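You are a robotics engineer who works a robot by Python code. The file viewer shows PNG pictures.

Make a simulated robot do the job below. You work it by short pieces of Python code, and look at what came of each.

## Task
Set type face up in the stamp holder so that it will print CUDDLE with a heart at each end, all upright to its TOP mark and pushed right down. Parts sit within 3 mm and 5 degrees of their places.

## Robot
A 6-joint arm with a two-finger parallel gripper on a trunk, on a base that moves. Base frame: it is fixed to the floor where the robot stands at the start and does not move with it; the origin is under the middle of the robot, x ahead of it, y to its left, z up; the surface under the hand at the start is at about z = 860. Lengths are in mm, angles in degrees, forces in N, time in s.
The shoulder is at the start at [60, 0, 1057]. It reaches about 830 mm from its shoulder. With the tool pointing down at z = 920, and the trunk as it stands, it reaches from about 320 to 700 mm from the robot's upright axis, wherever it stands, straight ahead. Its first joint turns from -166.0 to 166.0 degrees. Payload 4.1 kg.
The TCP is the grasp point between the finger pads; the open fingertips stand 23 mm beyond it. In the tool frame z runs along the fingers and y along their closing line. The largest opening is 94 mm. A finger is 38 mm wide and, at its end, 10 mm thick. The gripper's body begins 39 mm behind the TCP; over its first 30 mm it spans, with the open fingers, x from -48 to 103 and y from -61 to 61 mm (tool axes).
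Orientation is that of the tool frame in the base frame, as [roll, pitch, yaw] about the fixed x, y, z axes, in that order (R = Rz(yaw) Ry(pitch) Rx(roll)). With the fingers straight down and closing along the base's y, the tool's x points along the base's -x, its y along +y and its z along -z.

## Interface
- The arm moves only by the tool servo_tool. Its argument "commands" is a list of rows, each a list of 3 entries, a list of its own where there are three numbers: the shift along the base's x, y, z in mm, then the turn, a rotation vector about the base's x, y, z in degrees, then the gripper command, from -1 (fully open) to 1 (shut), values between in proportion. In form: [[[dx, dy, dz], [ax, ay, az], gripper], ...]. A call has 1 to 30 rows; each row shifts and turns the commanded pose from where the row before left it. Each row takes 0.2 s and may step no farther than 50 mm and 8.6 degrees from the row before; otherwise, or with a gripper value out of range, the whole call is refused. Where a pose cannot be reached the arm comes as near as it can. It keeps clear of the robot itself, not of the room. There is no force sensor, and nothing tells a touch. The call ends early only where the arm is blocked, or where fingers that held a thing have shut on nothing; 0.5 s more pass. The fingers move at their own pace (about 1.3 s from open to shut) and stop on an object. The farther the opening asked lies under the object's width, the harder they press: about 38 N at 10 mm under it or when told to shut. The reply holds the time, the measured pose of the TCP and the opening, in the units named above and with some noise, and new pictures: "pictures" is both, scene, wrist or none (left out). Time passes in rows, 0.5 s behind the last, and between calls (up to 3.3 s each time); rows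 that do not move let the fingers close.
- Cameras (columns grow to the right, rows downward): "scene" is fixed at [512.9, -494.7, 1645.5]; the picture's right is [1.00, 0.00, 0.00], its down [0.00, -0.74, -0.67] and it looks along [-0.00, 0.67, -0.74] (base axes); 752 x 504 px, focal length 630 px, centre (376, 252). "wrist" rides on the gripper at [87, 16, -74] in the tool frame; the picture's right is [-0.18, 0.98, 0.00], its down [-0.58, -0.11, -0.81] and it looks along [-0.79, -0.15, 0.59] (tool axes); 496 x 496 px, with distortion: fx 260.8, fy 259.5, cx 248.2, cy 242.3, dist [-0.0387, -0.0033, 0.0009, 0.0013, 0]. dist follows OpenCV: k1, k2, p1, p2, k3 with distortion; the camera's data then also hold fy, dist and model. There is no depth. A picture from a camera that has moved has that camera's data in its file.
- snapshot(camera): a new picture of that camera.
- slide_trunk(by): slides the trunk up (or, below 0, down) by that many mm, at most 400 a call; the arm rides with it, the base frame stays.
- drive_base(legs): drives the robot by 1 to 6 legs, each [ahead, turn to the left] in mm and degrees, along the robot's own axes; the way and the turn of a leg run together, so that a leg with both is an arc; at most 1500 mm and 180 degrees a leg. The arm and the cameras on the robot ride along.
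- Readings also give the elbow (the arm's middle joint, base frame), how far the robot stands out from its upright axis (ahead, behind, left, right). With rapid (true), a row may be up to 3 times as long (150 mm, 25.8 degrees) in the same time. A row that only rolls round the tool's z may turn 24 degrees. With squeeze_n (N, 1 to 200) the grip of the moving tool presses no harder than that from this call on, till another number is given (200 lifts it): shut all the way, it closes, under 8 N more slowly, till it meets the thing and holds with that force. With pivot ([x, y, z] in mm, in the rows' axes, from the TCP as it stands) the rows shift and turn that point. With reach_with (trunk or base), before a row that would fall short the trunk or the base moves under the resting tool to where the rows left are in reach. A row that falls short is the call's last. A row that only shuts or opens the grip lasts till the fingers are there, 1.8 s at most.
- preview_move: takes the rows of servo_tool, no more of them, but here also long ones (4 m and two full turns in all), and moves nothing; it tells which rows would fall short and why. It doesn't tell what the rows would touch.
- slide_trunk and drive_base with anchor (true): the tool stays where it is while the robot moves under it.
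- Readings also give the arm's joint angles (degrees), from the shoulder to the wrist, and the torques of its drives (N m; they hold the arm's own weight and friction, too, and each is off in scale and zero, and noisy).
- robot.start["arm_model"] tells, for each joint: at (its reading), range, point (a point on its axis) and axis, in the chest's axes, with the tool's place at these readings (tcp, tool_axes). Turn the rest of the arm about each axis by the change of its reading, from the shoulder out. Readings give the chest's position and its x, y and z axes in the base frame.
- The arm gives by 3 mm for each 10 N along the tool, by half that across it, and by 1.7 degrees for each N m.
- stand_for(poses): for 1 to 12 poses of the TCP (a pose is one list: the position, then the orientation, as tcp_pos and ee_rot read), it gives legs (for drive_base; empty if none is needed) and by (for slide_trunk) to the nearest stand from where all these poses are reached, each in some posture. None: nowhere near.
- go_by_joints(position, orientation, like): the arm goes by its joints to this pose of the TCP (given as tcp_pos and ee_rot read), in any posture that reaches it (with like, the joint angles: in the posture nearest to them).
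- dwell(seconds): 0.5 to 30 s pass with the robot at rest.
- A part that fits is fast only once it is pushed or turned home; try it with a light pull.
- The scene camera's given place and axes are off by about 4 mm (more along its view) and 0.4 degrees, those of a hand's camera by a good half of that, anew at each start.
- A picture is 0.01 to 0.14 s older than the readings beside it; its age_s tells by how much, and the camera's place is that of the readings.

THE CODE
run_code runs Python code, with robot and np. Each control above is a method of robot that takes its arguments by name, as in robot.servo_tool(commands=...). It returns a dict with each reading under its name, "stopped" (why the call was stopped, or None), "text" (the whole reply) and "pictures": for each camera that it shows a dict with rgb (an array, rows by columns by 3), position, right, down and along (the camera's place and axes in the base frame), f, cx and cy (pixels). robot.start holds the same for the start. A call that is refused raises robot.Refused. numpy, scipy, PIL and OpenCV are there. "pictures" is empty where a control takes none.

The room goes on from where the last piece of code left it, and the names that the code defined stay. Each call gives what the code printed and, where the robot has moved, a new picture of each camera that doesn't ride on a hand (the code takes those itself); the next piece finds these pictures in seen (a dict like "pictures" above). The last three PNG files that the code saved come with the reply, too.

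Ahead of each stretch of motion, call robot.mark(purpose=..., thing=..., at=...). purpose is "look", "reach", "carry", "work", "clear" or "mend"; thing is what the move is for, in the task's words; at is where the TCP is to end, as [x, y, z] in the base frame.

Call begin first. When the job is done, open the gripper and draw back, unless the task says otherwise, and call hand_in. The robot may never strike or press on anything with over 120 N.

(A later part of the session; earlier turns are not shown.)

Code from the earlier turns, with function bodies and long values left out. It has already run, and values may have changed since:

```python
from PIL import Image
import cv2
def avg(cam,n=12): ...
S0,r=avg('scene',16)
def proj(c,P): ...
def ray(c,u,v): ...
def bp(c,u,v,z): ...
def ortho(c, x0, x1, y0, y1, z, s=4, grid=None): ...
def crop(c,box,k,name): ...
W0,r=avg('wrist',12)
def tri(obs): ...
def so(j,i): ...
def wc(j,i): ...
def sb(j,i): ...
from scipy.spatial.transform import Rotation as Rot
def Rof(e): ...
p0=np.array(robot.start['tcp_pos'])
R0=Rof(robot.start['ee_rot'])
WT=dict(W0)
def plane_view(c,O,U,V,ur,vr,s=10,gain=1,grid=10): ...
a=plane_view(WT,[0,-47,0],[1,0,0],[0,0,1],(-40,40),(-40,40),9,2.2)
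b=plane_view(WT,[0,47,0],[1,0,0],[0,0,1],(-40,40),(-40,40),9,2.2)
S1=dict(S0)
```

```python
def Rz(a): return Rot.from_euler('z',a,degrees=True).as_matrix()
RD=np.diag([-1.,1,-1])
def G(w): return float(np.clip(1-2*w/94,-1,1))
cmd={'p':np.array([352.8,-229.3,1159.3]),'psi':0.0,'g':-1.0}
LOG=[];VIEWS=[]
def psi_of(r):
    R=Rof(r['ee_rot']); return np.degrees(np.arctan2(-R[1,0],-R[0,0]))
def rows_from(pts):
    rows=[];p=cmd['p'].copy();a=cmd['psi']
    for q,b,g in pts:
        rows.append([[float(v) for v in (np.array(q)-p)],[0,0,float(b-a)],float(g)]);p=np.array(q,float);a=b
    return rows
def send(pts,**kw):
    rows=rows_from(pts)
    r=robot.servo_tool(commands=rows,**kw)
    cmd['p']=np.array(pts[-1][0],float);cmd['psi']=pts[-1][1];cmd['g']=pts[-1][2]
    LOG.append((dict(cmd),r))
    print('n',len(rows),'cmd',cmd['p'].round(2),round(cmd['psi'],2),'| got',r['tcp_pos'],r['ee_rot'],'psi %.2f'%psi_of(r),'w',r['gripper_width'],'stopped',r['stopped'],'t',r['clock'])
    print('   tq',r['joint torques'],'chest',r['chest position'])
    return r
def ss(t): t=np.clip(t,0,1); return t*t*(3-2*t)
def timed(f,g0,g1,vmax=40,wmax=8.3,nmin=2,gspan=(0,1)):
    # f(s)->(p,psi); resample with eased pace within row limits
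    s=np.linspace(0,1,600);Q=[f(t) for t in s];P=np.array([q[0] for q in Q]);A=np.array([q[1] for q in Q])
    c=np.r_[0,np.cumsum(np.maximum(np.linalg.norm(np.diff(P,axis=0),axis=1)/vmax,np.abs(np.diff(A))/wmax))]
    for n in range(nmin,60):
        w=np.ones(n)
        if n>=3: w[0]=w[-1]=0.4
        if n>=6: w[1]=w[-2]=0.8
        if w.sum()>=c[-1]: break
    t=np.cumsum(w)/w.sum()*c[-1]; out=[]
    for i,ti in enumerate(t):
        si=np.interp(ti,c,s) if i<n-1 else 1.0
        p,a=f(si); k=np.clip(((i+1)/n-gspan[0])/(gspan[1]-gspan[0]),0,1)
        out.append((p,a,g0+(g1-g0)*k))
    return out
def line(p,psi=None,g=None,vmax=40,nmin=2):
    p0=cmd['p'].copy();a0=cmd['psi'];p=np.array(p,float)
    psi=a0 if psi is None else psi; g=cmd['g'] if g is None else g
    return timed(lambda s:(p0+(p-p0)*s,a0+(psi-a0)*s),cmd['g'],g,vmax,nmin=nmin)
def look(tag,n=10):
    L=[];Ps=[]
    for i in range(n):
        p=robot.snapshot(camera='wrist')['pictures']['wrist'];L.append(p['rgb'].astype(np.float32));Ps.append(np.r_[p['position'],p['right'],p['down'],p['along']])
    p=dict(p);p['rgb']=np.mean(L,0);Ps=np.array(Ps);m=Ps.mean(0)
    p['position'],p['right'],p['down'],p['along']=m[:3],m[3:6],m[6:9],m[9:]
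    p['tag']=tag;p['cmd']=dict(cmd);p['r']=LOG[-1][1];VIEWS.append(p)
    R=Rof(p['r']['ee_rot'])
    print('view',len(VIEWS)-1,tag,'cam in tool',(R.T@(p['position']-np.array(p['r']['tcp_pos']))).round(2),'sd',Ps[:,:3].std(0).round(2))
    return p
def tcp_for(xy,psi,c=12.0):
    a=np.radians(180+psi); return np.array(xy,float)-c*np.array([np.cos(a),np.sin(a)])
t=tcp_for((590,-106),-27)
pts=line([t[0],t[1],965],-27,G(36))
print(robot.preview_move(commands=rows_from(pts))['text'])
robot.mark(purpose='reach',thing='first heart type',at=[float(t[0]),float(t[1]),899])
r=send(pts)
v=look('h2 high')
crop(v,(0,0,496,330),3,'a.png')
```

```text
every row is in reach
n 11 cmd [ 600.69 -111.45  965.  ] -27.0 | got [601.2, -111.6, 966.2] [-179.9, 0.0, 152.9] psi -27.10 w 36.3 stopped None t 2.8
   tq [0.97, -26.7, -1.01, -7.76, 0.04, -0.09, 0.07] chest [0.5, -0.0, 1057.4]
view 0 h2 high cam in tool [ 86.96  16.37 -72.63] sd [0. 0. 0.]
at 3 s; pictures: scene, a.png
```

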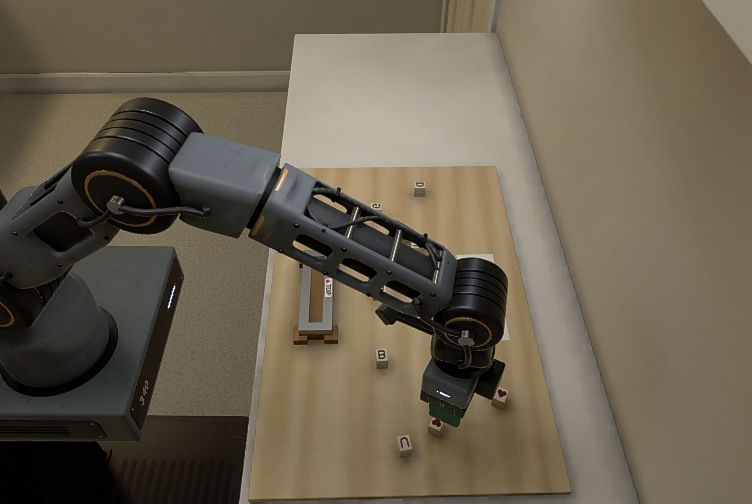

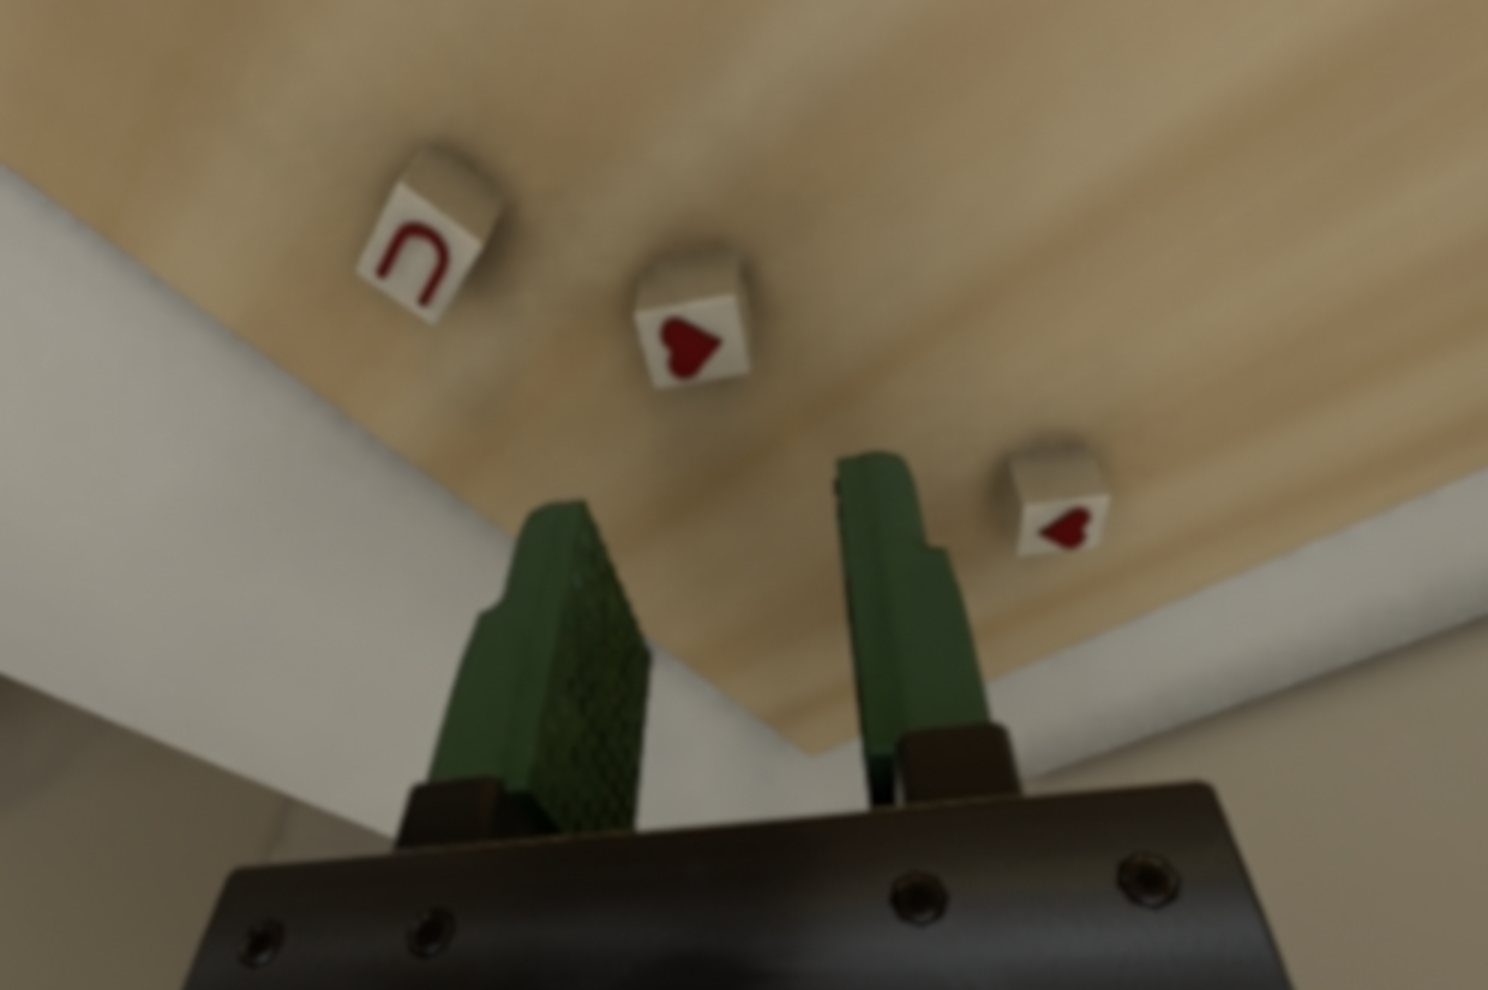

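```python
from scipy.optimize import least_squares
from scipy.ndimage import map_coordinates, gaussian_filter
print({k:v[k] for k in('position','right','down','along')})
def Cm(c):
    M=np.stack([c['right'],c['down'],c['along']],1);u,_,vt=np.linalg.svd(M);return u@vt
print(RD.T@Cm(W0)); print((Rz(-27)@RD).T@Cm(v))
print((Rz(-27)@RD).T@(v['position']-cmd['p']), RD.T@(W0['position']-np.array([352.8,-229.3,1159.3])))
def chan(c,w=(0,0.3,0.7)): return np.asarray(c['rgb'],np.float32)@np.array(w,np.float32)
def edge_pts(c,A,B,img,sign=0,rng=3.0,n=12,t0=0.15,t1=0.85,thr=1.0):
    # edge points along 3D segment; sign: + if brighter to the left normal
    A=np.array(A,float);B=np.array(B,float);out=[]
    for t in np.linspace(t0,t1,n):
        P=A+(B-A)*t;uv=proj(c,P);d=proj(c,P+(B-A)*1e-3)-uv;d/=np.linalg.norm(d);nn=np.array([-d[1],d[0]])
        s=np.arange(-rng-1,rng+1.001,0.1)
        pr=np.mean([map_coordinates(img,[uv[1]+s*nn[1]+k*d[1],uv[0]+s*nn[0]+k*d[0]],order=3,prefilter=False,mode='nearest') for k in(-1,0,1)],0)
        g=(pr[20:]-pr[:-20])/2; s2=s[10:-10]
        gg=np.abs(g) if sign==0 else g*sign
        i=np.argmax(gg)
        if 0<i<len(gg)-1 and gg[i]>thr:
            o=0.5*(gg[i-1]-gg[i+1])/(gg[i-1]-2*gg[i]+gg[i+1]+1e-12)
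            out.append((t,uv+(s2[i]+0.1*o)*nn,nn,gg[i]))
    return out
def corners(x,y,th,z,L=20,W=16):
    a=np.radians(th);u=np.array([np.cos(a),np.sin(a),0]);l=np.array([-u[1],u[0],0]);C=np.array([x,y,z])
    return np.array([C+u*L/2+l*W/2,C-u*L/2+l*W/2,C-u*L/2-l*W/2,C+u*L/2-l*W/2])
def eres(c,A,B,E):
    if not len(E): return np.zeros(0)
    n=np.cross(A-c['position'],B-c['position']);n/=np.linalg.norm(n)
    out=[]
    for e in E:
        d=ray(c,*e[1]); out.append(c['f']*(n@d)/np.hypot(n@c['right'],n@c['down']))
    return np.array(out)
def top_edges(c,K,img,rng):
    Es=[];cen=proj(c,K.mean(0))
    for i in range(4):
        A,B=K[i],K[(i+1)%4];d=proj(c,B)-proj(c,A);nn=np.array([-d[1],d[0]]);sg=np.sign(nn@(cen-proj(c,A)))
        Es.append(edge_pts(c,A,B,img,sg,rng))
    return Es
def fit_top(c,x,y,th,z,free_size=True,L=20,W=16,rng=2.5,use=(0,1,2,3)):
    img=chan(c);q=np.array([x,y,th,L,W],float)
    for it in range(3):
        Es=top_edges(c,corners(*q[:3],z,*q[3:]),img,rng if it==0 else 1.5)
        def f(q):
            K=corners(*q[:3],z,*q[3:])
            return np.r_[np.concatenate([eres(c,K[i],K[(i+1)%4],Es[i]) for i in use]),(q[3:]-[L,W])*(0.01 if free_size else 100)]
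        s=least_squares(f,q,loss='soft_l1',f_scale=0.2);q=s.x
    return q,np.std(s.fun),Es
def init_from(c,pix,k,z): 
    P=np.array([bp(c,(a+.5)/k-.5,(b+.5)/k-.5,z) for a,b in pix]);return P.mean(0)
for z in(878,882,886):
  for n,pix,th in[('h2',[(634,313),(734,294),(751,372),(655,390)],-117),('U',[(401,182),(483,245),(434,325),(356,270)],-81),('h1',[(1022,503),(1110,495),(1098,549),(1016,556)],63)]:
    P=init_from(v,pix,3,z);q,e,_=fit_top(v,P[0],P[1],th,z);print(z,n,q.round(2),round(e,2))
INIT={'h2':(590.5,-106,-117),'U':(547.5,-134.5,-81),'h1':(679.5,-65,63),'C':(557.3,240.5,-2),'D1':(588.3,356.5,179),'D2':(651,118.3,146),'L':(648.3,80.5,150),'E':(561,141.3,138),'P':(578.3,210.5,1),'J':(581.7,89,93),'F':(516,118,0),'B':(519.5,-3,94),'G':(510.5,300.5,-1)}
for n,(x,y,th) in INIT.items():
    q,e,_=fit_top(S0,x,y,th,890,rng=1.2);print(n,q.round(2),round(e,2))
```

```text
{'position': array([ 531.3,  -57.3, 1038.8]), 'right': array([ 0.6122,  0.7908, -0.0042]), 'down': array([ 0.4697, -0.3593,  0.8064]), 'along': array([ 0.6361, -0.4955, -0.5914])}
[[-1.83447597e-01 -5.81676624e-01 -7.92464058e-01]
 [ 9.83029221e-01 -1.07952541e-01 -1.48323293e-01]
 [ 7.27683481e-04 -8.06224878e-01  5.91608753e-01]]
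[[-0.18640922 -0.58166101 -0.79178411]
 [ 0.98246324 -0.10692111 -0.15275422]
 [ 0.00419274 -0.80637358  0.59139164]]
[ 86.41142031  16.74277539 -73.8       ] [ 86.3  16.4 -74.8]
878 h2 [ 589.44 -117.13 -117.05   21.28   17.27] 0.25
878 U [ 543.21 -147.86  -79.73   21.38   17.04] 0.1
878 h1 [683.69 -73.23  61.58  21.06  17.5 ] 0.2
882 h2 [ 587.99 -115.64 -117.05   20.75   16.84] 0.25
882 U [ 542.92 -145.61  -79.73   20.85   16.61] 0.1
882 h1 [679.9  -72.83  61.58  20.53  17.06] 0.2
886 h2 [ 586.55 -114.15 -117.05   20.22   16.41] 0.25
886 U [ 542.62 -143.36  -79.73   20.32   16.19] 0.1
886 h1 [676.11 -72.44  61.58  20.01  16.63] 0.2
h2 [ 590.76 -105.98 -116.66   19.64   15.83] 0.16
U [ 547.59 -134.54  -78.87   19.99   15.73] 0.08
h1 [679.58 -65.14  62.47  20.03  16.23] 0.12
C [557.91 241.67  -4.21  20.21  17.76] 0.19
D1 [588.63 353.88 179.23  20.11  12.19] 0.19
D2 [651.55 119.58 142.81  20.66  18.58] 0.32
L [649.35  81.74 150.92  19.98  17.34] 0.14
E [561.65 142.38 133.18  21.35  17.51] 0.11
P [578.55 210.8    1.68  20.51  17.7 ] 0.14
J [582.01  89.39  93.59  20.26  15.61] 0.11
F [515.77 118.11   0.78  19.97  16.88] 0.12
B [519.03  -2.58  95.1   21.34  15.81] 0.12
G [510.32 301.47  -3.96  20.13  19.51] 0.12
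at 3 s; pictures: none, as the robot has not moved
```

```python
T0=np.array([86.5,16.5,-74.2])
M0=Rot.from_matrix(np.array([RD.T@Cm(W0),(Rz(-27)@RD).T@Cm(v)])).mean().as_matrix()
def mkcam(c,pos,M):
    d=dict(c);d['position']=np.array(pos,float);d['right'],d['down'],d['along']=M[:,0],M[:,1],M[:,2];return d
def k3(a,b,k=3): return np.array([(a+.5)/k-.5,(b+.5)/k-.5])
FOBS=[((1,-1,93.7),proj(WT,[21.3,-47,17.2])),((-1,-1,93.7),proj(WT,[-13.8,-47,17.6])),((1,1,93.7),proj(WT,[14.3,47,26.7])),((-1,1,93.7),proj(WT,[-25,47,28])),
 ((1,-1,36.2),k3(584,500)),((-1,-1,36.2),k3(651,655)),((1,1,36.2),k3(836,459))]
def ff(q):
    c=mkcam(v,T0+q[:3],Rot.from_rotvec(q[3:6],degrees=True).as_matrix()@M0)
    return np.r_[np.concatenate([(proj(c,[sx*(19+q[6]),sy*(w/2+q[7]),23])-uv)/0.5 for (sx,sy,w),uv in FOBS]),q[:3]/2,q[3:6]/0.25,q[6]/0.4,q[7]/0.7]
s=least_squares(ff,np.zeros(8));print(s.x.round(2),s.fun.round(1))
CAL=s.x[:6].copy()
def toolpose(c):
    R=Cm(c)@M0.T;return c['position']-R@T0,R
def camtool(c,cal=None):
    cal=CAL if cal is None else cal
    return mkcam(c,T0+cal[:3],Rot.from_rotvec(cal[3:6],degrees=True).as_matrix()@M0)
def corr(c,cal=None,mode='cam'):
    cal=CAL if cal is None else cal
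    p,R=toolpose(c) if mode=='cam' else (c['cmd']['p'],Rz(c['cmd']['psi'])@RD)
    return mkcam(c,p+R@(T0+cal[:3]),R@Rot.from_rotvec(cal[3:6],degrees=True).as_matrix()@M0)
for mode in('cam','cmd'):
  vc=corr(v,mode=mode)
  for z in(882,885):
    P=init_from(vc,[(634,313),(734,294),(751,372),(655,390)],3,z);print(mode,z,fit_top(vc,P[0],P[1],-117,z)[0].round(2))
```

```text
[ 0.41  2.2  -0.11 -0.06 -0.15 -0.1  -0.73  0.91] [ 0.4  0.  -0.4  0.1 -0.7 -0.5  0.6  0.5  0.1 -0.6  0.1  0.6  0.   0.1
  0.2  1.1 -0.1 -0.2 -0.6 -0.4 -1.8  1.3]
cam 882 [ 589.27 -113.55 -116.97   20.78   16.9 ]
cam 885 [ 588.18 -112.43 -116.97   20.39   16.57]
cmd 882 [ 589.46 -113.55 -116.92   20.83   16.94]
cmd 885 [ 588.36 -112.44 -116.92   20.43   16.62]
at 3 s; pictures: none, as the robot has not moved
```

```python
t=tcp_for((588.2,-112.4),-27,11.5)
r=send(line([t[0],t[1],915],vmax=25))
v=look('h2 low')
print(toolpose(v)[0])
crop(v,(0,0,496,330),3,'a.png')
```

```text
n 4 cmd [ 598.45 -117.62  915.  ] -27.0 | got [600.1, -116.3, 916.4] [-179.9, 0.0, 153.0] psi -27.00 w 36.3 stopped None t 4.0
   tq [0.55, -27.31, -0.76, -7.01, 0.01, -0.04, 0.16] chest [0.7, -0.0, 1057.4]
view 1 h2 low cam in tool [ 87.42  16.38 -73.23] sd [0. 0. 0.]
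[ 599.42822213 -115.83809245  915.51358275]
at 4 s; pictures: scene, a.png
```

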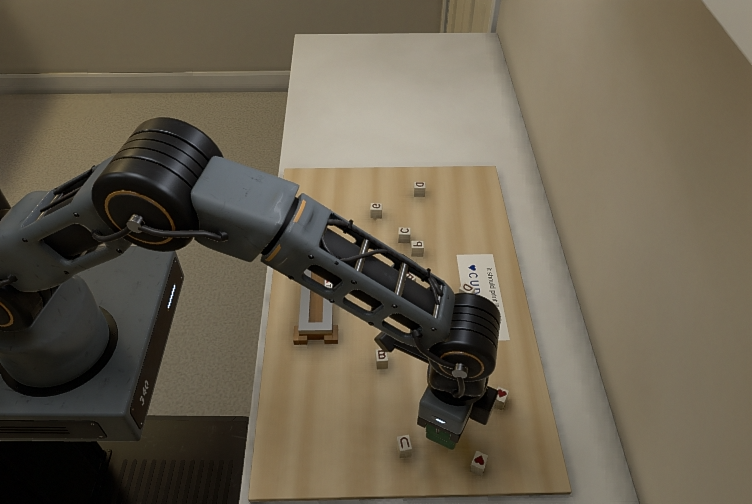

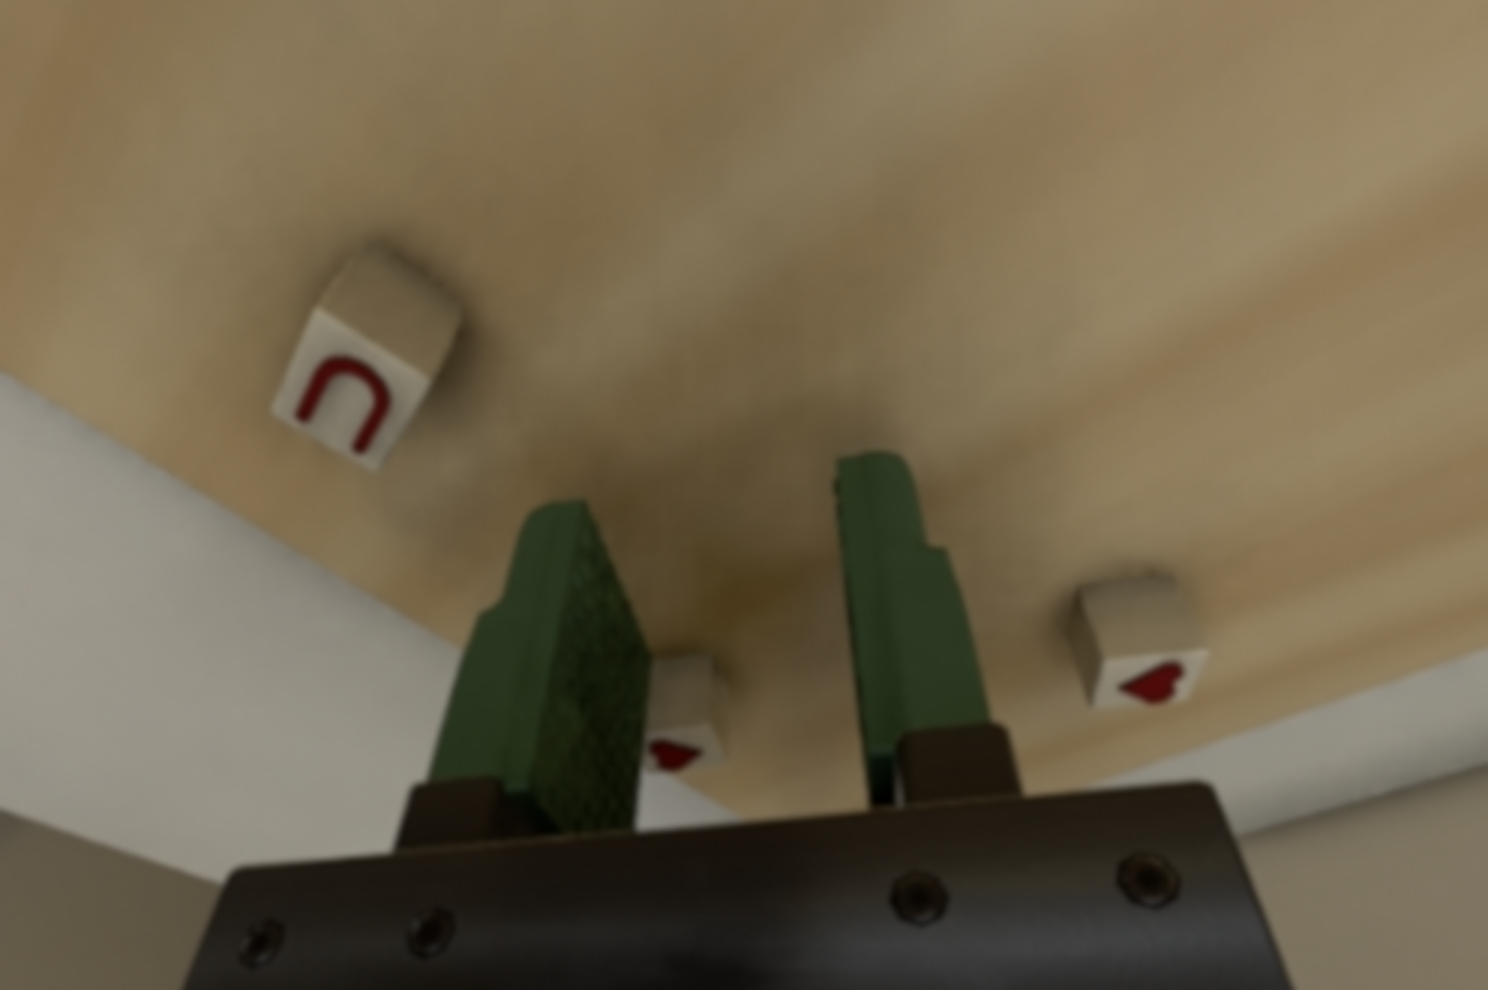

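```python
S2,_=avg('scene',12)
Image.fromarray(ortho(S2,360,720,-200,380,890,3,20)).save('a.png')
P=bp(S2,480,458,890);print(P, fit_top(S2,P[0],P[1],-110,890,rng=1.5)[0].round(2))
for n,(x,y,th) in INIT.items():
    if n!='h2': print(n,fit_top(S2,x,y,th,890,rng=1.2)[0].round(2))
for mode in('cam','cmd'):
 for z in(880,885,890):
  for n,pix0,pix1,th in[('U',[(401,182),(483,245),(434,325),(356,270)],[(319,308),(430,383),(375,470),(270,409)],-80),('h1',[(1022,503),(1110,495),(1098,549),(1016,556)],[(1103,659),(1210,649),(1188,699),(1092,707)],62)]:
    o=[]
    for vv,pix in((VIEWS[0],pix0),(VIEWS[1],pix1)):
        vc=corr(vv,mode=mode);P=init_from(vc,pix,3,z);o.append(fit_top(vc,P[0],P[1],th,z)[0].round(2))
    print(mode,z,n,*o)
```

```text
[ 642.0497507  -155.18198322  890.        ] [ 640.98 -157.22 -115.1    20.12   16.37]
U [ 547.54 -134.54  -78.06   20.03   15.91]
h1 [679.48 -64.93  59.79  19.74  16.68]
C [557.91 241.68  -4.25  20.2   17.74]
D1 [588.61 353.88 179.06  20.12  12.19]
D2 [651.58 119.56 142.5   20.52  18.62]
L [647.69  80.4  174.36  17.82  17.73]
E [560.43 141.37 143.06  22.29  19.26]
P [578.52 210.8    1.68  20.55  17.68]
J [584.14  94.7   52.43  22.82  16.  ]
F [503.61 127.8  -37.53  20.    13.99]
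B [519.12  -2.56  94.35  21.31  15.99]
G [510.33 301.47  -3.97  20.14  19.51]
cam 880 U [ 544.32 -144.71  -79.65   21.15   16.84] [ 544.54 -147.16  -79.44   22.02   17.28]
cam 880 h1 [683.44 -70.75  61.62  20.87  17.44] [689.45 -69.95  62.68  21.69  18.32]
cam 885 U [ 543.93 -141.89  -79.65   20.48   16.31] [ 543.89 -143.18  -79.44   21.02   16.5 ]
cam 885 h1 [678.67 -70.26  61.62  20.22  16.89] [682.2  -69.48  62.67  20.7   17.49]
cam 890 U [ 543.54 -139.07  -79.65   19.82   15.78] [ 543.25 -139.19  -79.44   20.02   15.71]
cam 890 h1 [673.9  -69.77  61.62  19.56  16.34] [674.94 -69.02  62.67  19.72  16.65]
cmd 880 U [ 544.44 -144.79  -79.57   21.17   16.87] [ 543.42 -148.49  -79.49   21.92   17.21]
cmd 880 h1 [683.92 -70.52  61.69  20.95  17.49] [687.62 -71.75  62.58  21.57  18.19]
cmd 885 U [ 544.04 -141.98  -79.57   20.51   16.34] [ 542.79 -144.51  -79.49   20.91   16.42]
cmd 885 h1 [679.14 -70.04  61.69  20.3   16.94] [680.38 -71.28  62.58  20.59  17.36]
cmd 890 U [ 543.64 -139.18  -79.57   19.84   15.81] [ 542.15 -140.53  -79.49   19.91   15.64]
cmd 890 h1 [674.37 -69.56  61.69  19.64  16.39] [673.15 -70.82  62.58  19.6   16.53]
at 4 s; pictures: a.png
```

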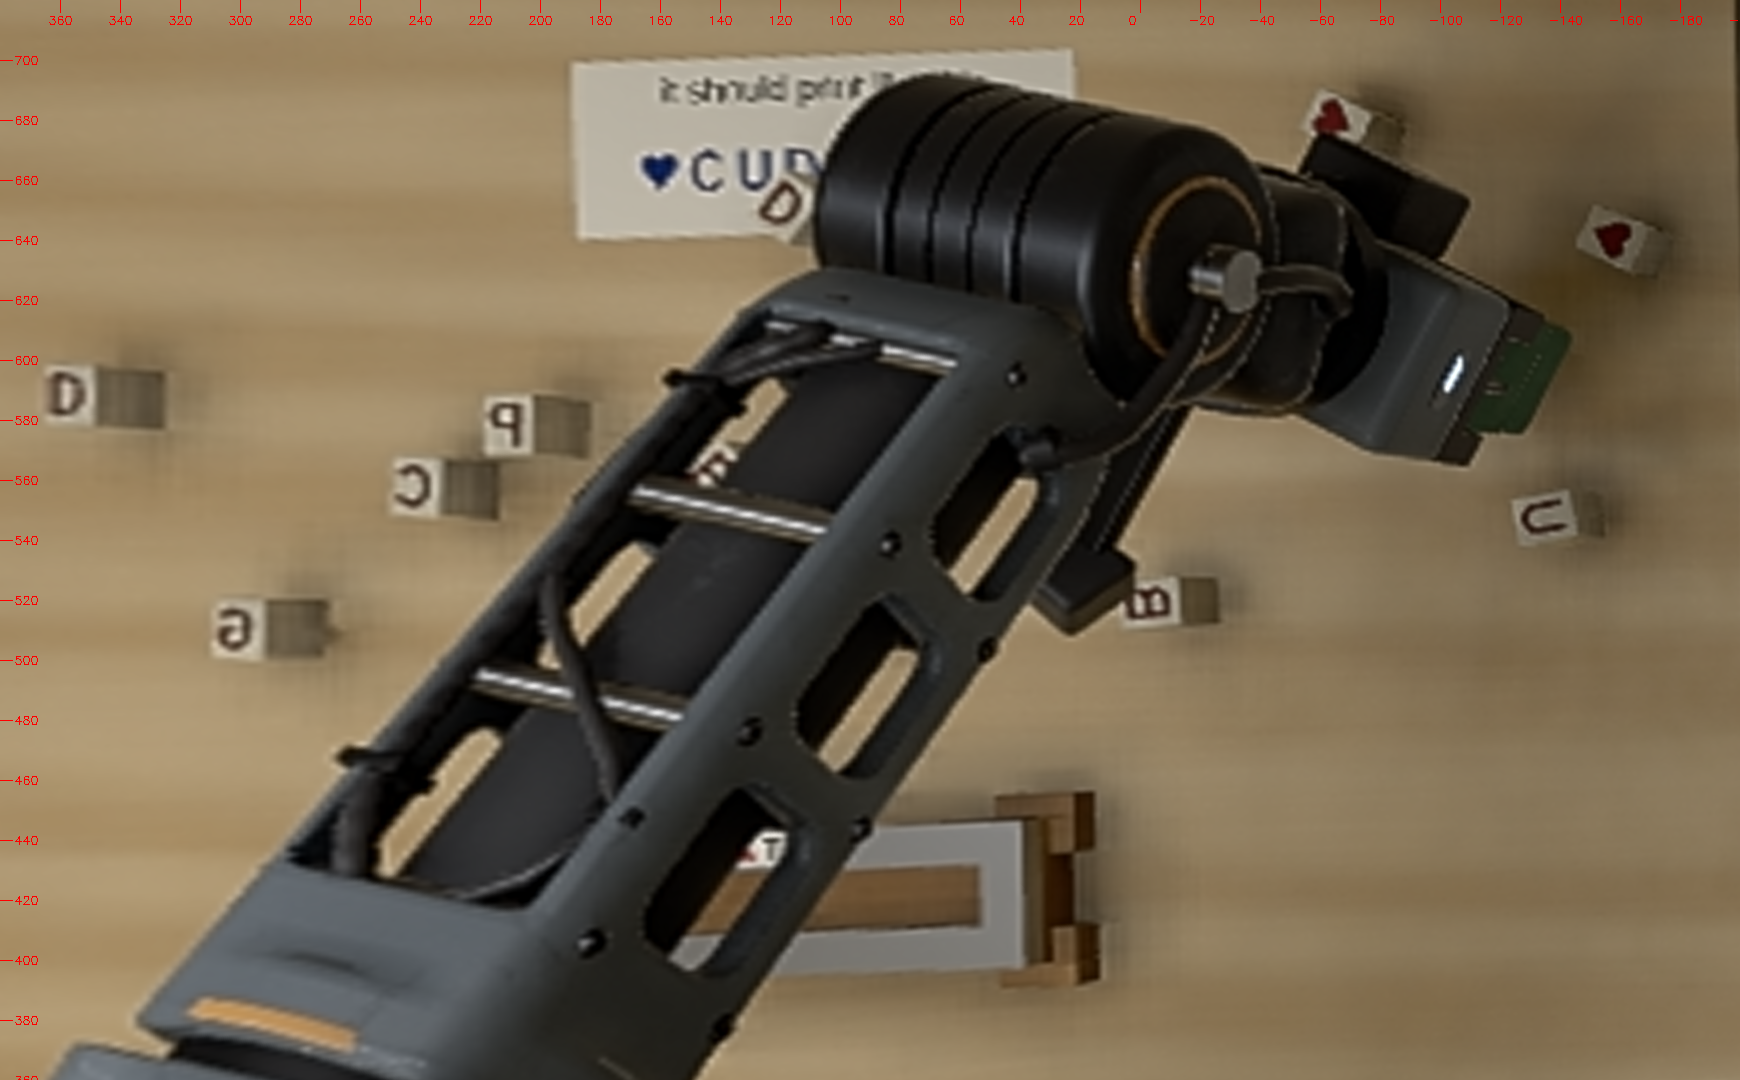

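```python
print(toolpose(VIEWS[0])[0],toolpose(VIEWS[1])[0],[l[1]['joint angles'] for l in LOG],[l[1]['robot x, y, heading'] for l in LOG])
ZT=890.0
t=tcp_for((636.4,-161.9),-26.5,11.5)
p0=cmd['p'].copy();p1=np.array([t[0],t[1],922.])
robot.mark(purpose='reach',thing='first heart type, at its new place',at=[float(t[0]),float(t[1]),905])
r=send(timed(lambda s:(p0+(p1-p0)*s+np.array([0,0,8*np.sin(np.pi*s)]),-27+0.5*s),cmd['g'],cmd['g'],vmax=20))
v=look('h2 new')
print(toolpose(v)[0],r['joint angles'])
vc=corr(v);print(fit_top(vc,636.4,-161.9,-116.5,ZT,rng=4)[:2])
crop(v,(0,0,496,330),3,'a.png')
```

```text
[ 600.728903   -111.4842765   964.61218693] [ 599.42822213 -115.83809245  915.51358275] [[11.6, 42.1, 0.0, 75.1, -0.2, 62.8, 15.5], [12.1, 46.3, 0.0, 76.8, -0.2, 56.9, 15.0]] [[-2.4, -0.1, -0.1], [-2.4, -0.1, -0.1]]
n 5 cmd [ 646.69 -167.03  922.  ] -26.5 | got [645.4, -166.9, 921.3] [-180.0, -0.1, 153.6] psi -26.40 w 36.3 stopped None t 5.5
   tq [0.8, -30.79, -0.72, -8.15, -0.01, -0.08, 0.19] chest [0.7, -0.0, 1057.4]
view 2 h2 new cam in tool [ 86.08  17.51 -73.95] sd [0. 0. 0.]
[ 646.36757327 -166.12887662  921.14386133] [15.9, 58.0, 0.0, 54.1, -0.1, 68.0, 10.6]
(array([ 636.73460139, -160.46964958, -115.20805203,   20.00035859,
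         16.27825814]), np.float64(0.3007060035773713))
at 5 s; pictures: scene, a.png
```

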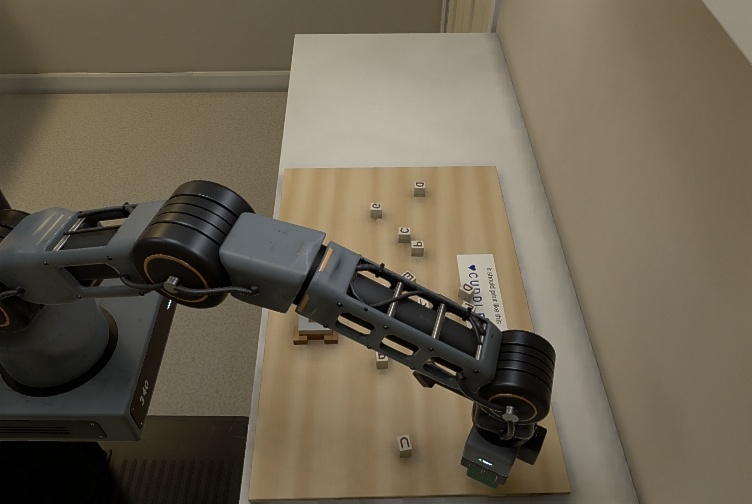

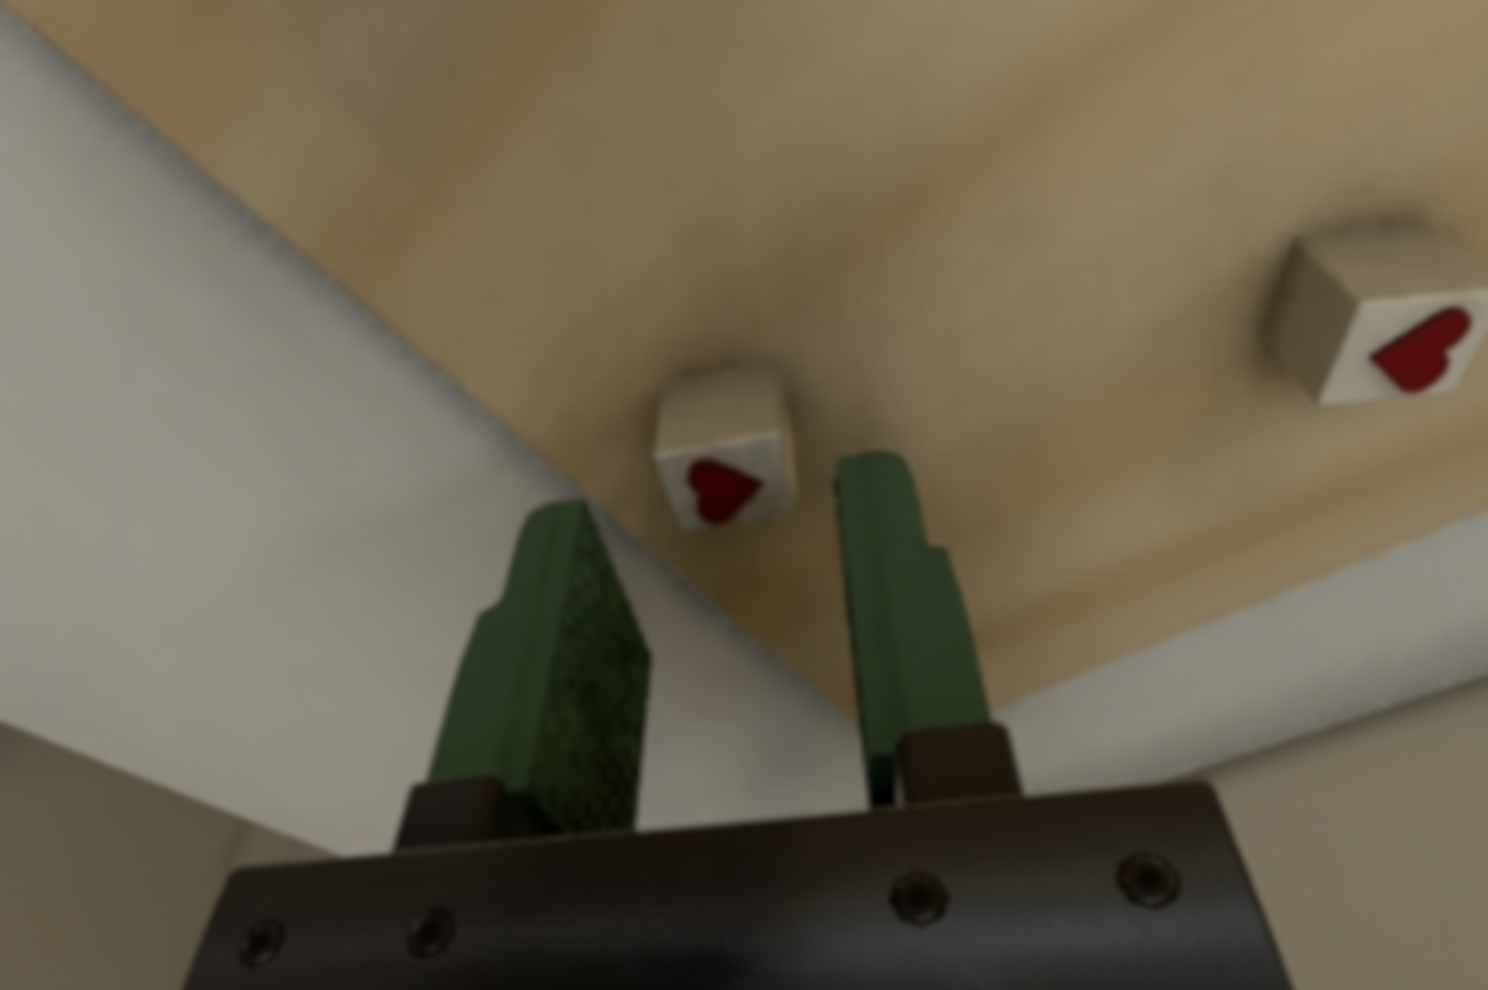

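```python
t=tcp_for((636.7,-160.6),-25.5,11.3)
pts=line([t[0],t[1],905.5],-25.5,vmax=10)
pts.append((pts[-1][0],pts[-1][1],1.0))
r=send(pts,squeeze_n=25)
v=look('h2 gripped')
print(toolpose(v)[0],r['joint angles'])
crop(v,(150,90,330,250),6,'a.png')
```

```text
n 3 cmd [ 646.9  -165.46  905.5 ] -25.5 | got [646.7, -165.2, 905.5] [-179.8, 0.0, 154.4] psi -25.60 w 19.0 stopped None t 7.7
   tq [0.06, -30.69, -1.25, -7.28, -0.05, -0.04, 0.17] chest [0.6, 0.1, 1057.4]
view 3 h2 gripped cam in tool [ 86.65  14.66 -74.65] sd [0. 0. 0.]
[ 645.94650189 -166.35794967  905.82548387] [15.7, 59.4, 0.0, 54.3, -0.2, 66.4, 10.0]
at 8 s; pictures: scene, a.png
```

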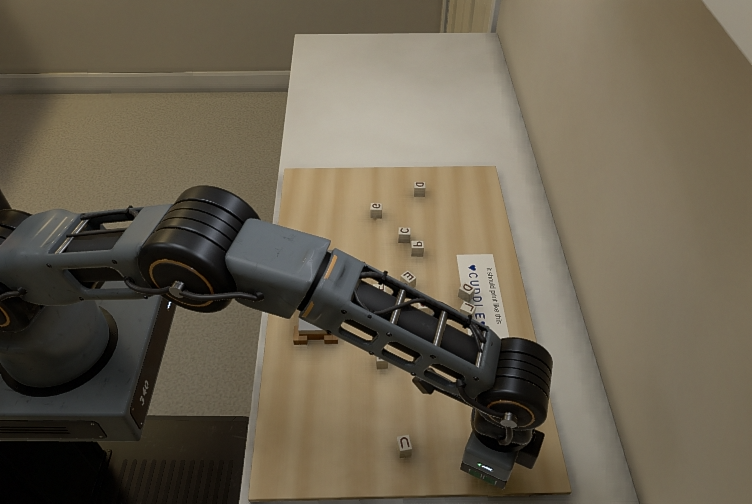

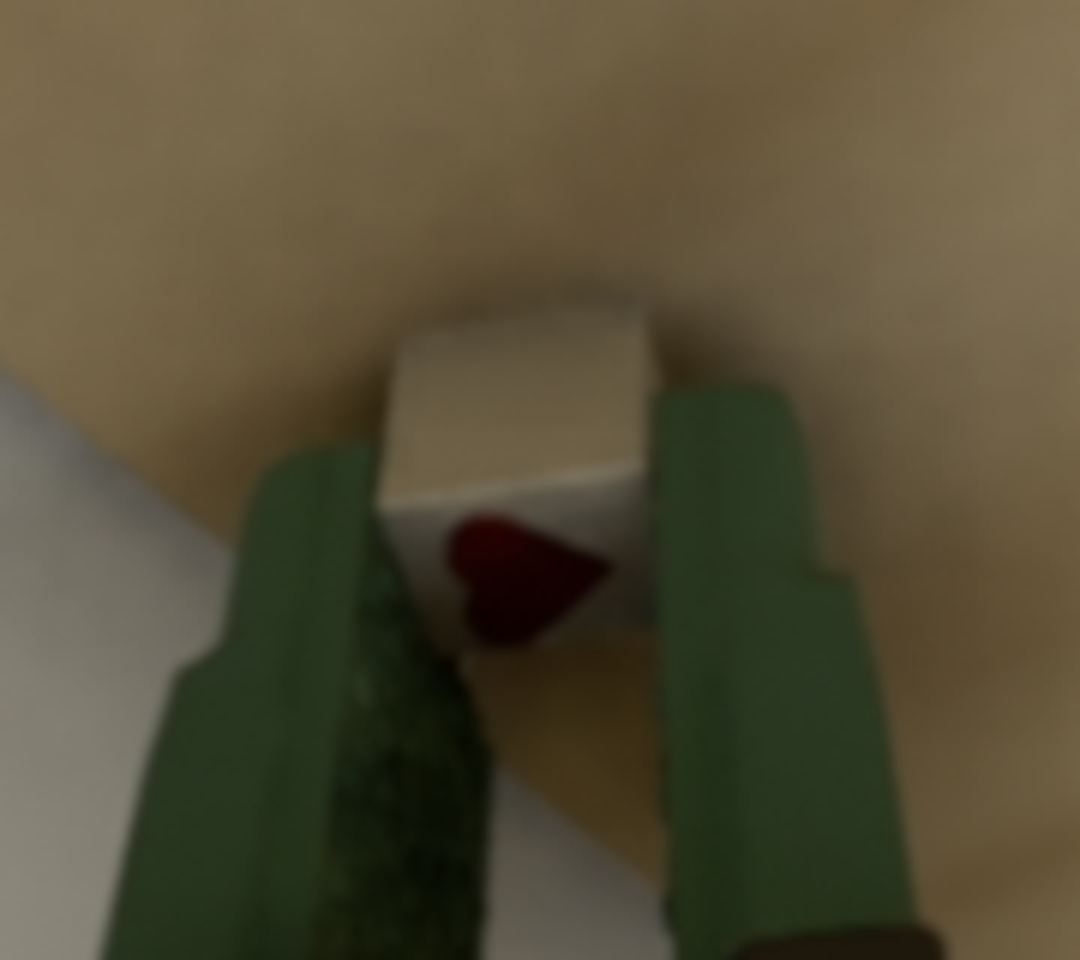

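```python
ct=camtool(v)
def kc(a,b,box,k): return np.array([box[0]+(a+.5)/k-.5,box[1]+(b+.5)/k-.5])
def onplane(c,uv,ax,val):
    d=ray(c,*uv);return c['position']+d*(val-c['position'][ax])/d[ax]
box=(150,90)
for n,px,y in[('TL',(378,509),-10),('TR',(650,465),10),('BL',(403,337),-10),('BR',(643,303),10),('farL',(445,655),-10),('fingerL',(372,443),-10),('fingerL far',(493,752),-10),('fingerR',(657,397),10)]:
    print(n,onplane(ct,kc(*px,box,6),1,y).round(1), onplane(ct,kc(*px,box,6),0,18.5).round(1))
a=plane_view(ct,[0,-10,0],[1,0,0],[0,0,1],(-30,40),(-20,50),10,2.2)
b=plane_view(ct,[18.5,0,0],[0,1,0],[0,0,1],(-35,35),(-20,50),10,2.2)
Image.fromarray(np.hstack([a,b])).save('a.png')
def fit_rect(c,q,z,sgn,img,rng=1.5,use=(0,1,2,3),n=30,prior=0.01):
    q0=np.array(q,float);q=q0.copy()
    for it in range(3):
        K=corners(*q[:3],z,*q[3:]);cen=proj(c,K.mean(0));Es=[]
        for i in range(4):
            A,B=K[i],K[(i+1)%4];d=proj(c,B)-proj(c,A);sg=np.sign(np.array([-d[1],d[0]])@(cen-proj(c,A)))
            Es.append(edge_pts(c,A,B,img,sg*sgn,rng,n=n))
        def f(q):
            K=corners(*q[:3],z,*q[3:]);return np.r_[np.concatenate([eres(c,K[i],K[(i+1)%4],Es[i]) for i in use]),(q-q0)[3:]*prior]
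        s=least_squares(f,q,loss='soft_l1',f_scale=0.1);q=s.x
    return q,np.std(s.fun)
print(fit_rect(S0,[420,119,1.9,21,131],890,-1,chan(S0)))
print(fit_rect(S0,[420,118,1.9,49,158],890,1,chan(S0)))
```

```text
TL [ 17.6 -10.   15.8] [18.5 -9.6 14.7]
TR [18.8 10.  14.6] [18.5 10.  15. ]
BL [ 17.1 -10.   38. ] [18.5 -9.4 35.8]
BR [19.7 10.  33. ] [18.5  9.8 34.9]
farL [ -0.5 -10.   19.1] [18.5 -3.8 -1.2]
fingerL [ 20.3 -10.   19.9] [ 18.5 -10.8  22.5]
fingerL far [-16.9 -10.   22.9] [ 18.5  -0.2 -10.3]
fingerR [13.1 10.  30.3] [18.5 10.6 22.6]
(array([419.60345821, 118.55862178,   1.73406792,  21.03430062,
       130.82704442]), np.float64(0.20422739088568875))
(array([419.55477378, 116.34143947,   1.57590936,  48.48350858,
       154.56698048]), np.float64(0.1688180708130871))
at 8 s; pictures: a.png
```

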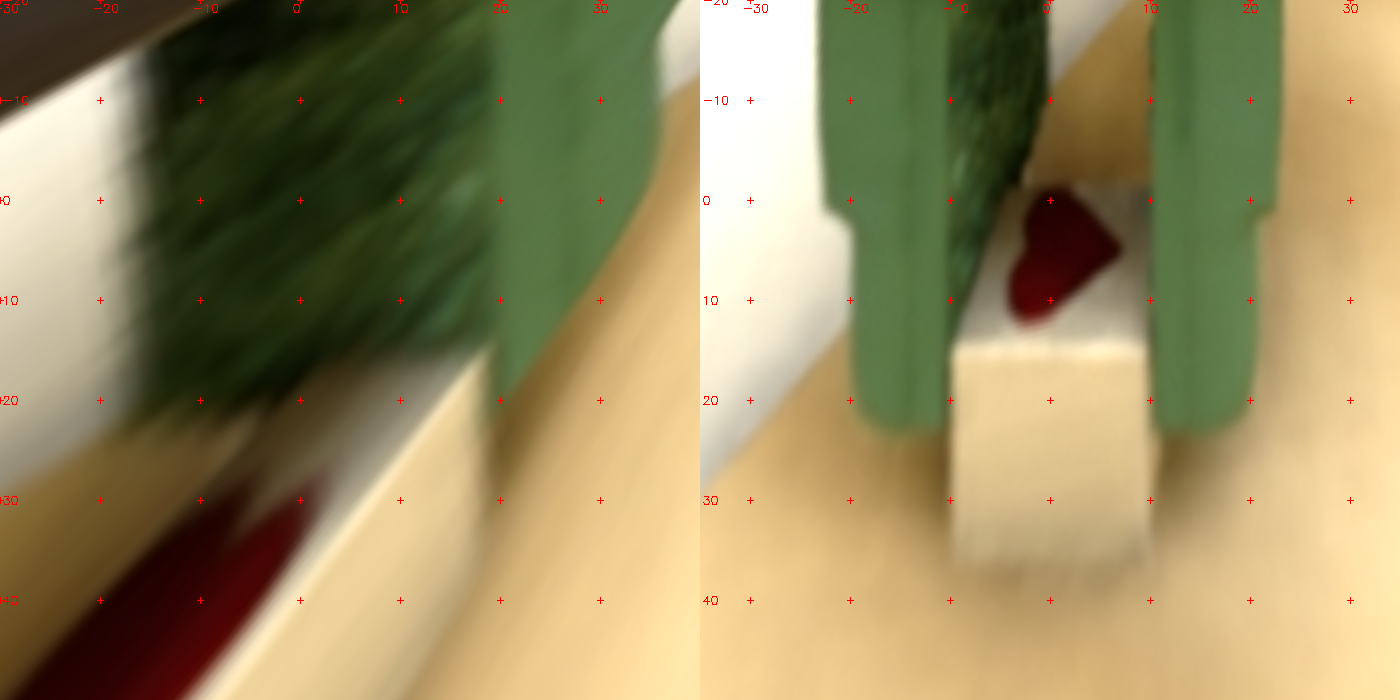

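```python
def arc(p1,psi1,ztop,g1=None,gspan=(0.1,0.6),up=22,down=8,vmax=40):
    p0=cmd['p'].copy();a0=cmd['psi'];p1=np.array(p1,float);g1=cmd['g'] if g1 is None else g1
    def f(s):
        h=ss((s-0.10)/0.85)
        z=p0[2]+(ztop-p0[2])*np.sin(np.pi/2*min(s/0.3,1))+(p1[2]-ztop)*(1-np.cos(np.pi/2*max((s-0.7)/0.3,0)))
        return np.r_[p0[:2]+(p1[:2]-p0[:2])*h,z],a0+(psi1-a0)*h
    return timed(f,cmd['g'],g1,vmax,8.5,gspan=gspan)
robot.mark(purpose='carry',thing='first heart type, to the right end of the stamp holder',at=[417,68,916])
pts=arc([417,70,937],91.7,960)
print(np.array([np.r_[p,a] for p,a,g in pts]).round(1))
print(robot.preview_move(commands=rows_from(pts))['text'])
r=send(pts)
v=look('h2 over slot')
print(toolpose(v)[0],r['joint angles'])
crop(v,(0,0,496,330),3,'a.png')
```

```text
[[ 646.9 -165.5  920.9  -25.5]
 [ 641.7 -160.1  948.9  -22.9]
 [ 625.7 -143.7  958.8  -14.7]
 [ 609.6 -127.3  960.    -6.5]
 [ 593.6 -110.8  960.     1.7]
 [ 577.5  -94.4  960.     9.9]
 [ 561.5  -78.   960.    18.1]
 [ 545.4  -61.5  960.    26.2]
 [ 529.4  -45.1  960.    34.4]
 [ 513.3  -28.7  960.    42.6]
 [ 497.3  -12.2  960.    50.8]
 [ 481.2    4.2  960.    59. ]
 [ 465.2   20.7  960.    67.1]
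 [ 449.1   37.1  959.2   75.3]
 [ 433.1   53.5  956.1   83.5]
 [ 420.2   66.7  949.5   90. ]
 [ 417.    70.   937.    91.7]]
every row is in reach
n 17 cmd [417.  70. 937.] 91.7 | got [419.8, 69.0, 936.4] [-179.9, 0.2, -88.3] psi 91.70 w 19.0 stopped None t 11.6
   tq [0.37, -16.63, -0.58, -5.91, -0.05, -0.08, 0.18] chest [0.6, 0.1, 1057.4]
view 4 h2 over slot cam in tool [ 87.23  18.27 -74.84] sd [0. 0. 0.]
[417.66773264  68.31643013 937.08147851] [-10.7, 15.8, 0.0, 123.9, 0.2, 40.2, -81.2]
at 12 s; pictures: scene, a.png
```

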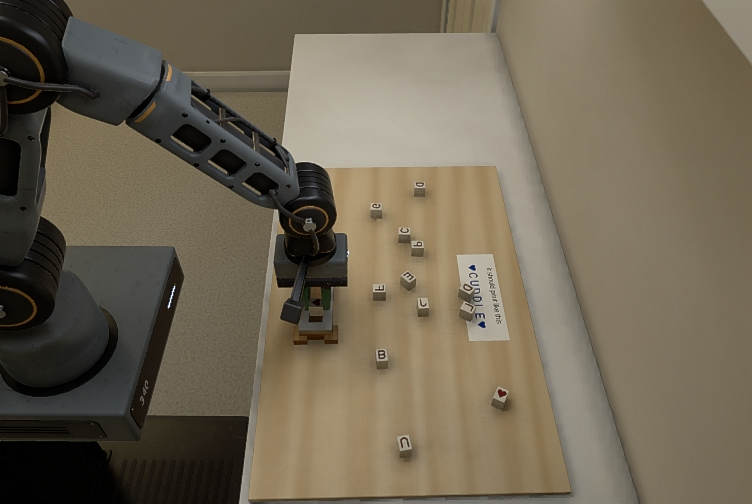

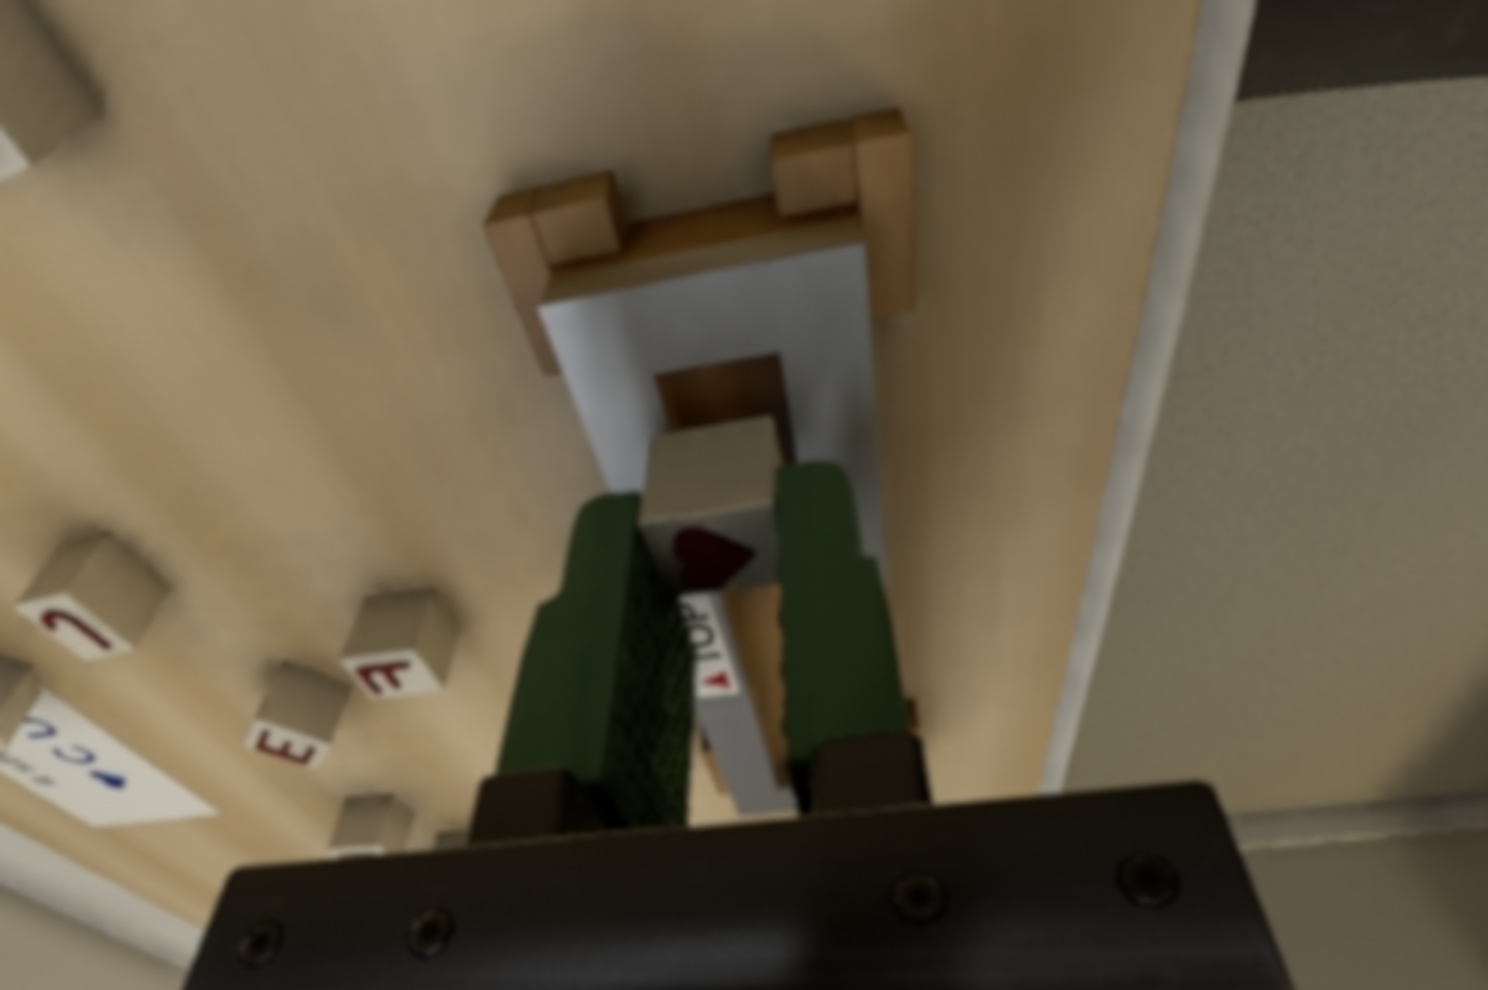

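```python
ct=camtool(v)
a=plane_view(ct,[0,0,47],[0,1,0],[-1,0,0],(-35,35),(-45,25),10,1.6)
b=plane_view(ct,[18.5,0,0],[0,1,0],[0,0,-1],(-35,35),(-55,15),10,1.6)
Image.fromarray(np.hstack([a,b])).save('a.png')
crop(v,(190,95,300,205),9,'b.png')
S3,_=avg('scene',12); S3g=dict(S3);S3g['rgb']=S3['rgb']*1.6
crop(S3g,(280,275,355,350),12,'c.png')
def seg(c,A,B,img,sign,ax,val,rng=3,n=10):
    E=edge_pts(c,A,B,img,sign,rng,n=n,t0=0,t1=1)
    return np.array([onplane(c,e[1],ax,val) for e in E])
np.set_printoptions(suppress=True,linewidth=160,precision=2)
for n,px in [('oL',(538,305)),('oR',(864,243)),('sL',(654,375)),('sR',(780,351))]: print(n,onplane(ct,k3(*px),2,47))
```

```text
oL [ 37.28 -22.88  47.  ]
oR [36.93 26.45 47.  ]
sL [22.86 -8.61 47.  ]
sR [23.08 12.21 47.  ]
at 12 s; pictures: a.png, b.png, c.png
```

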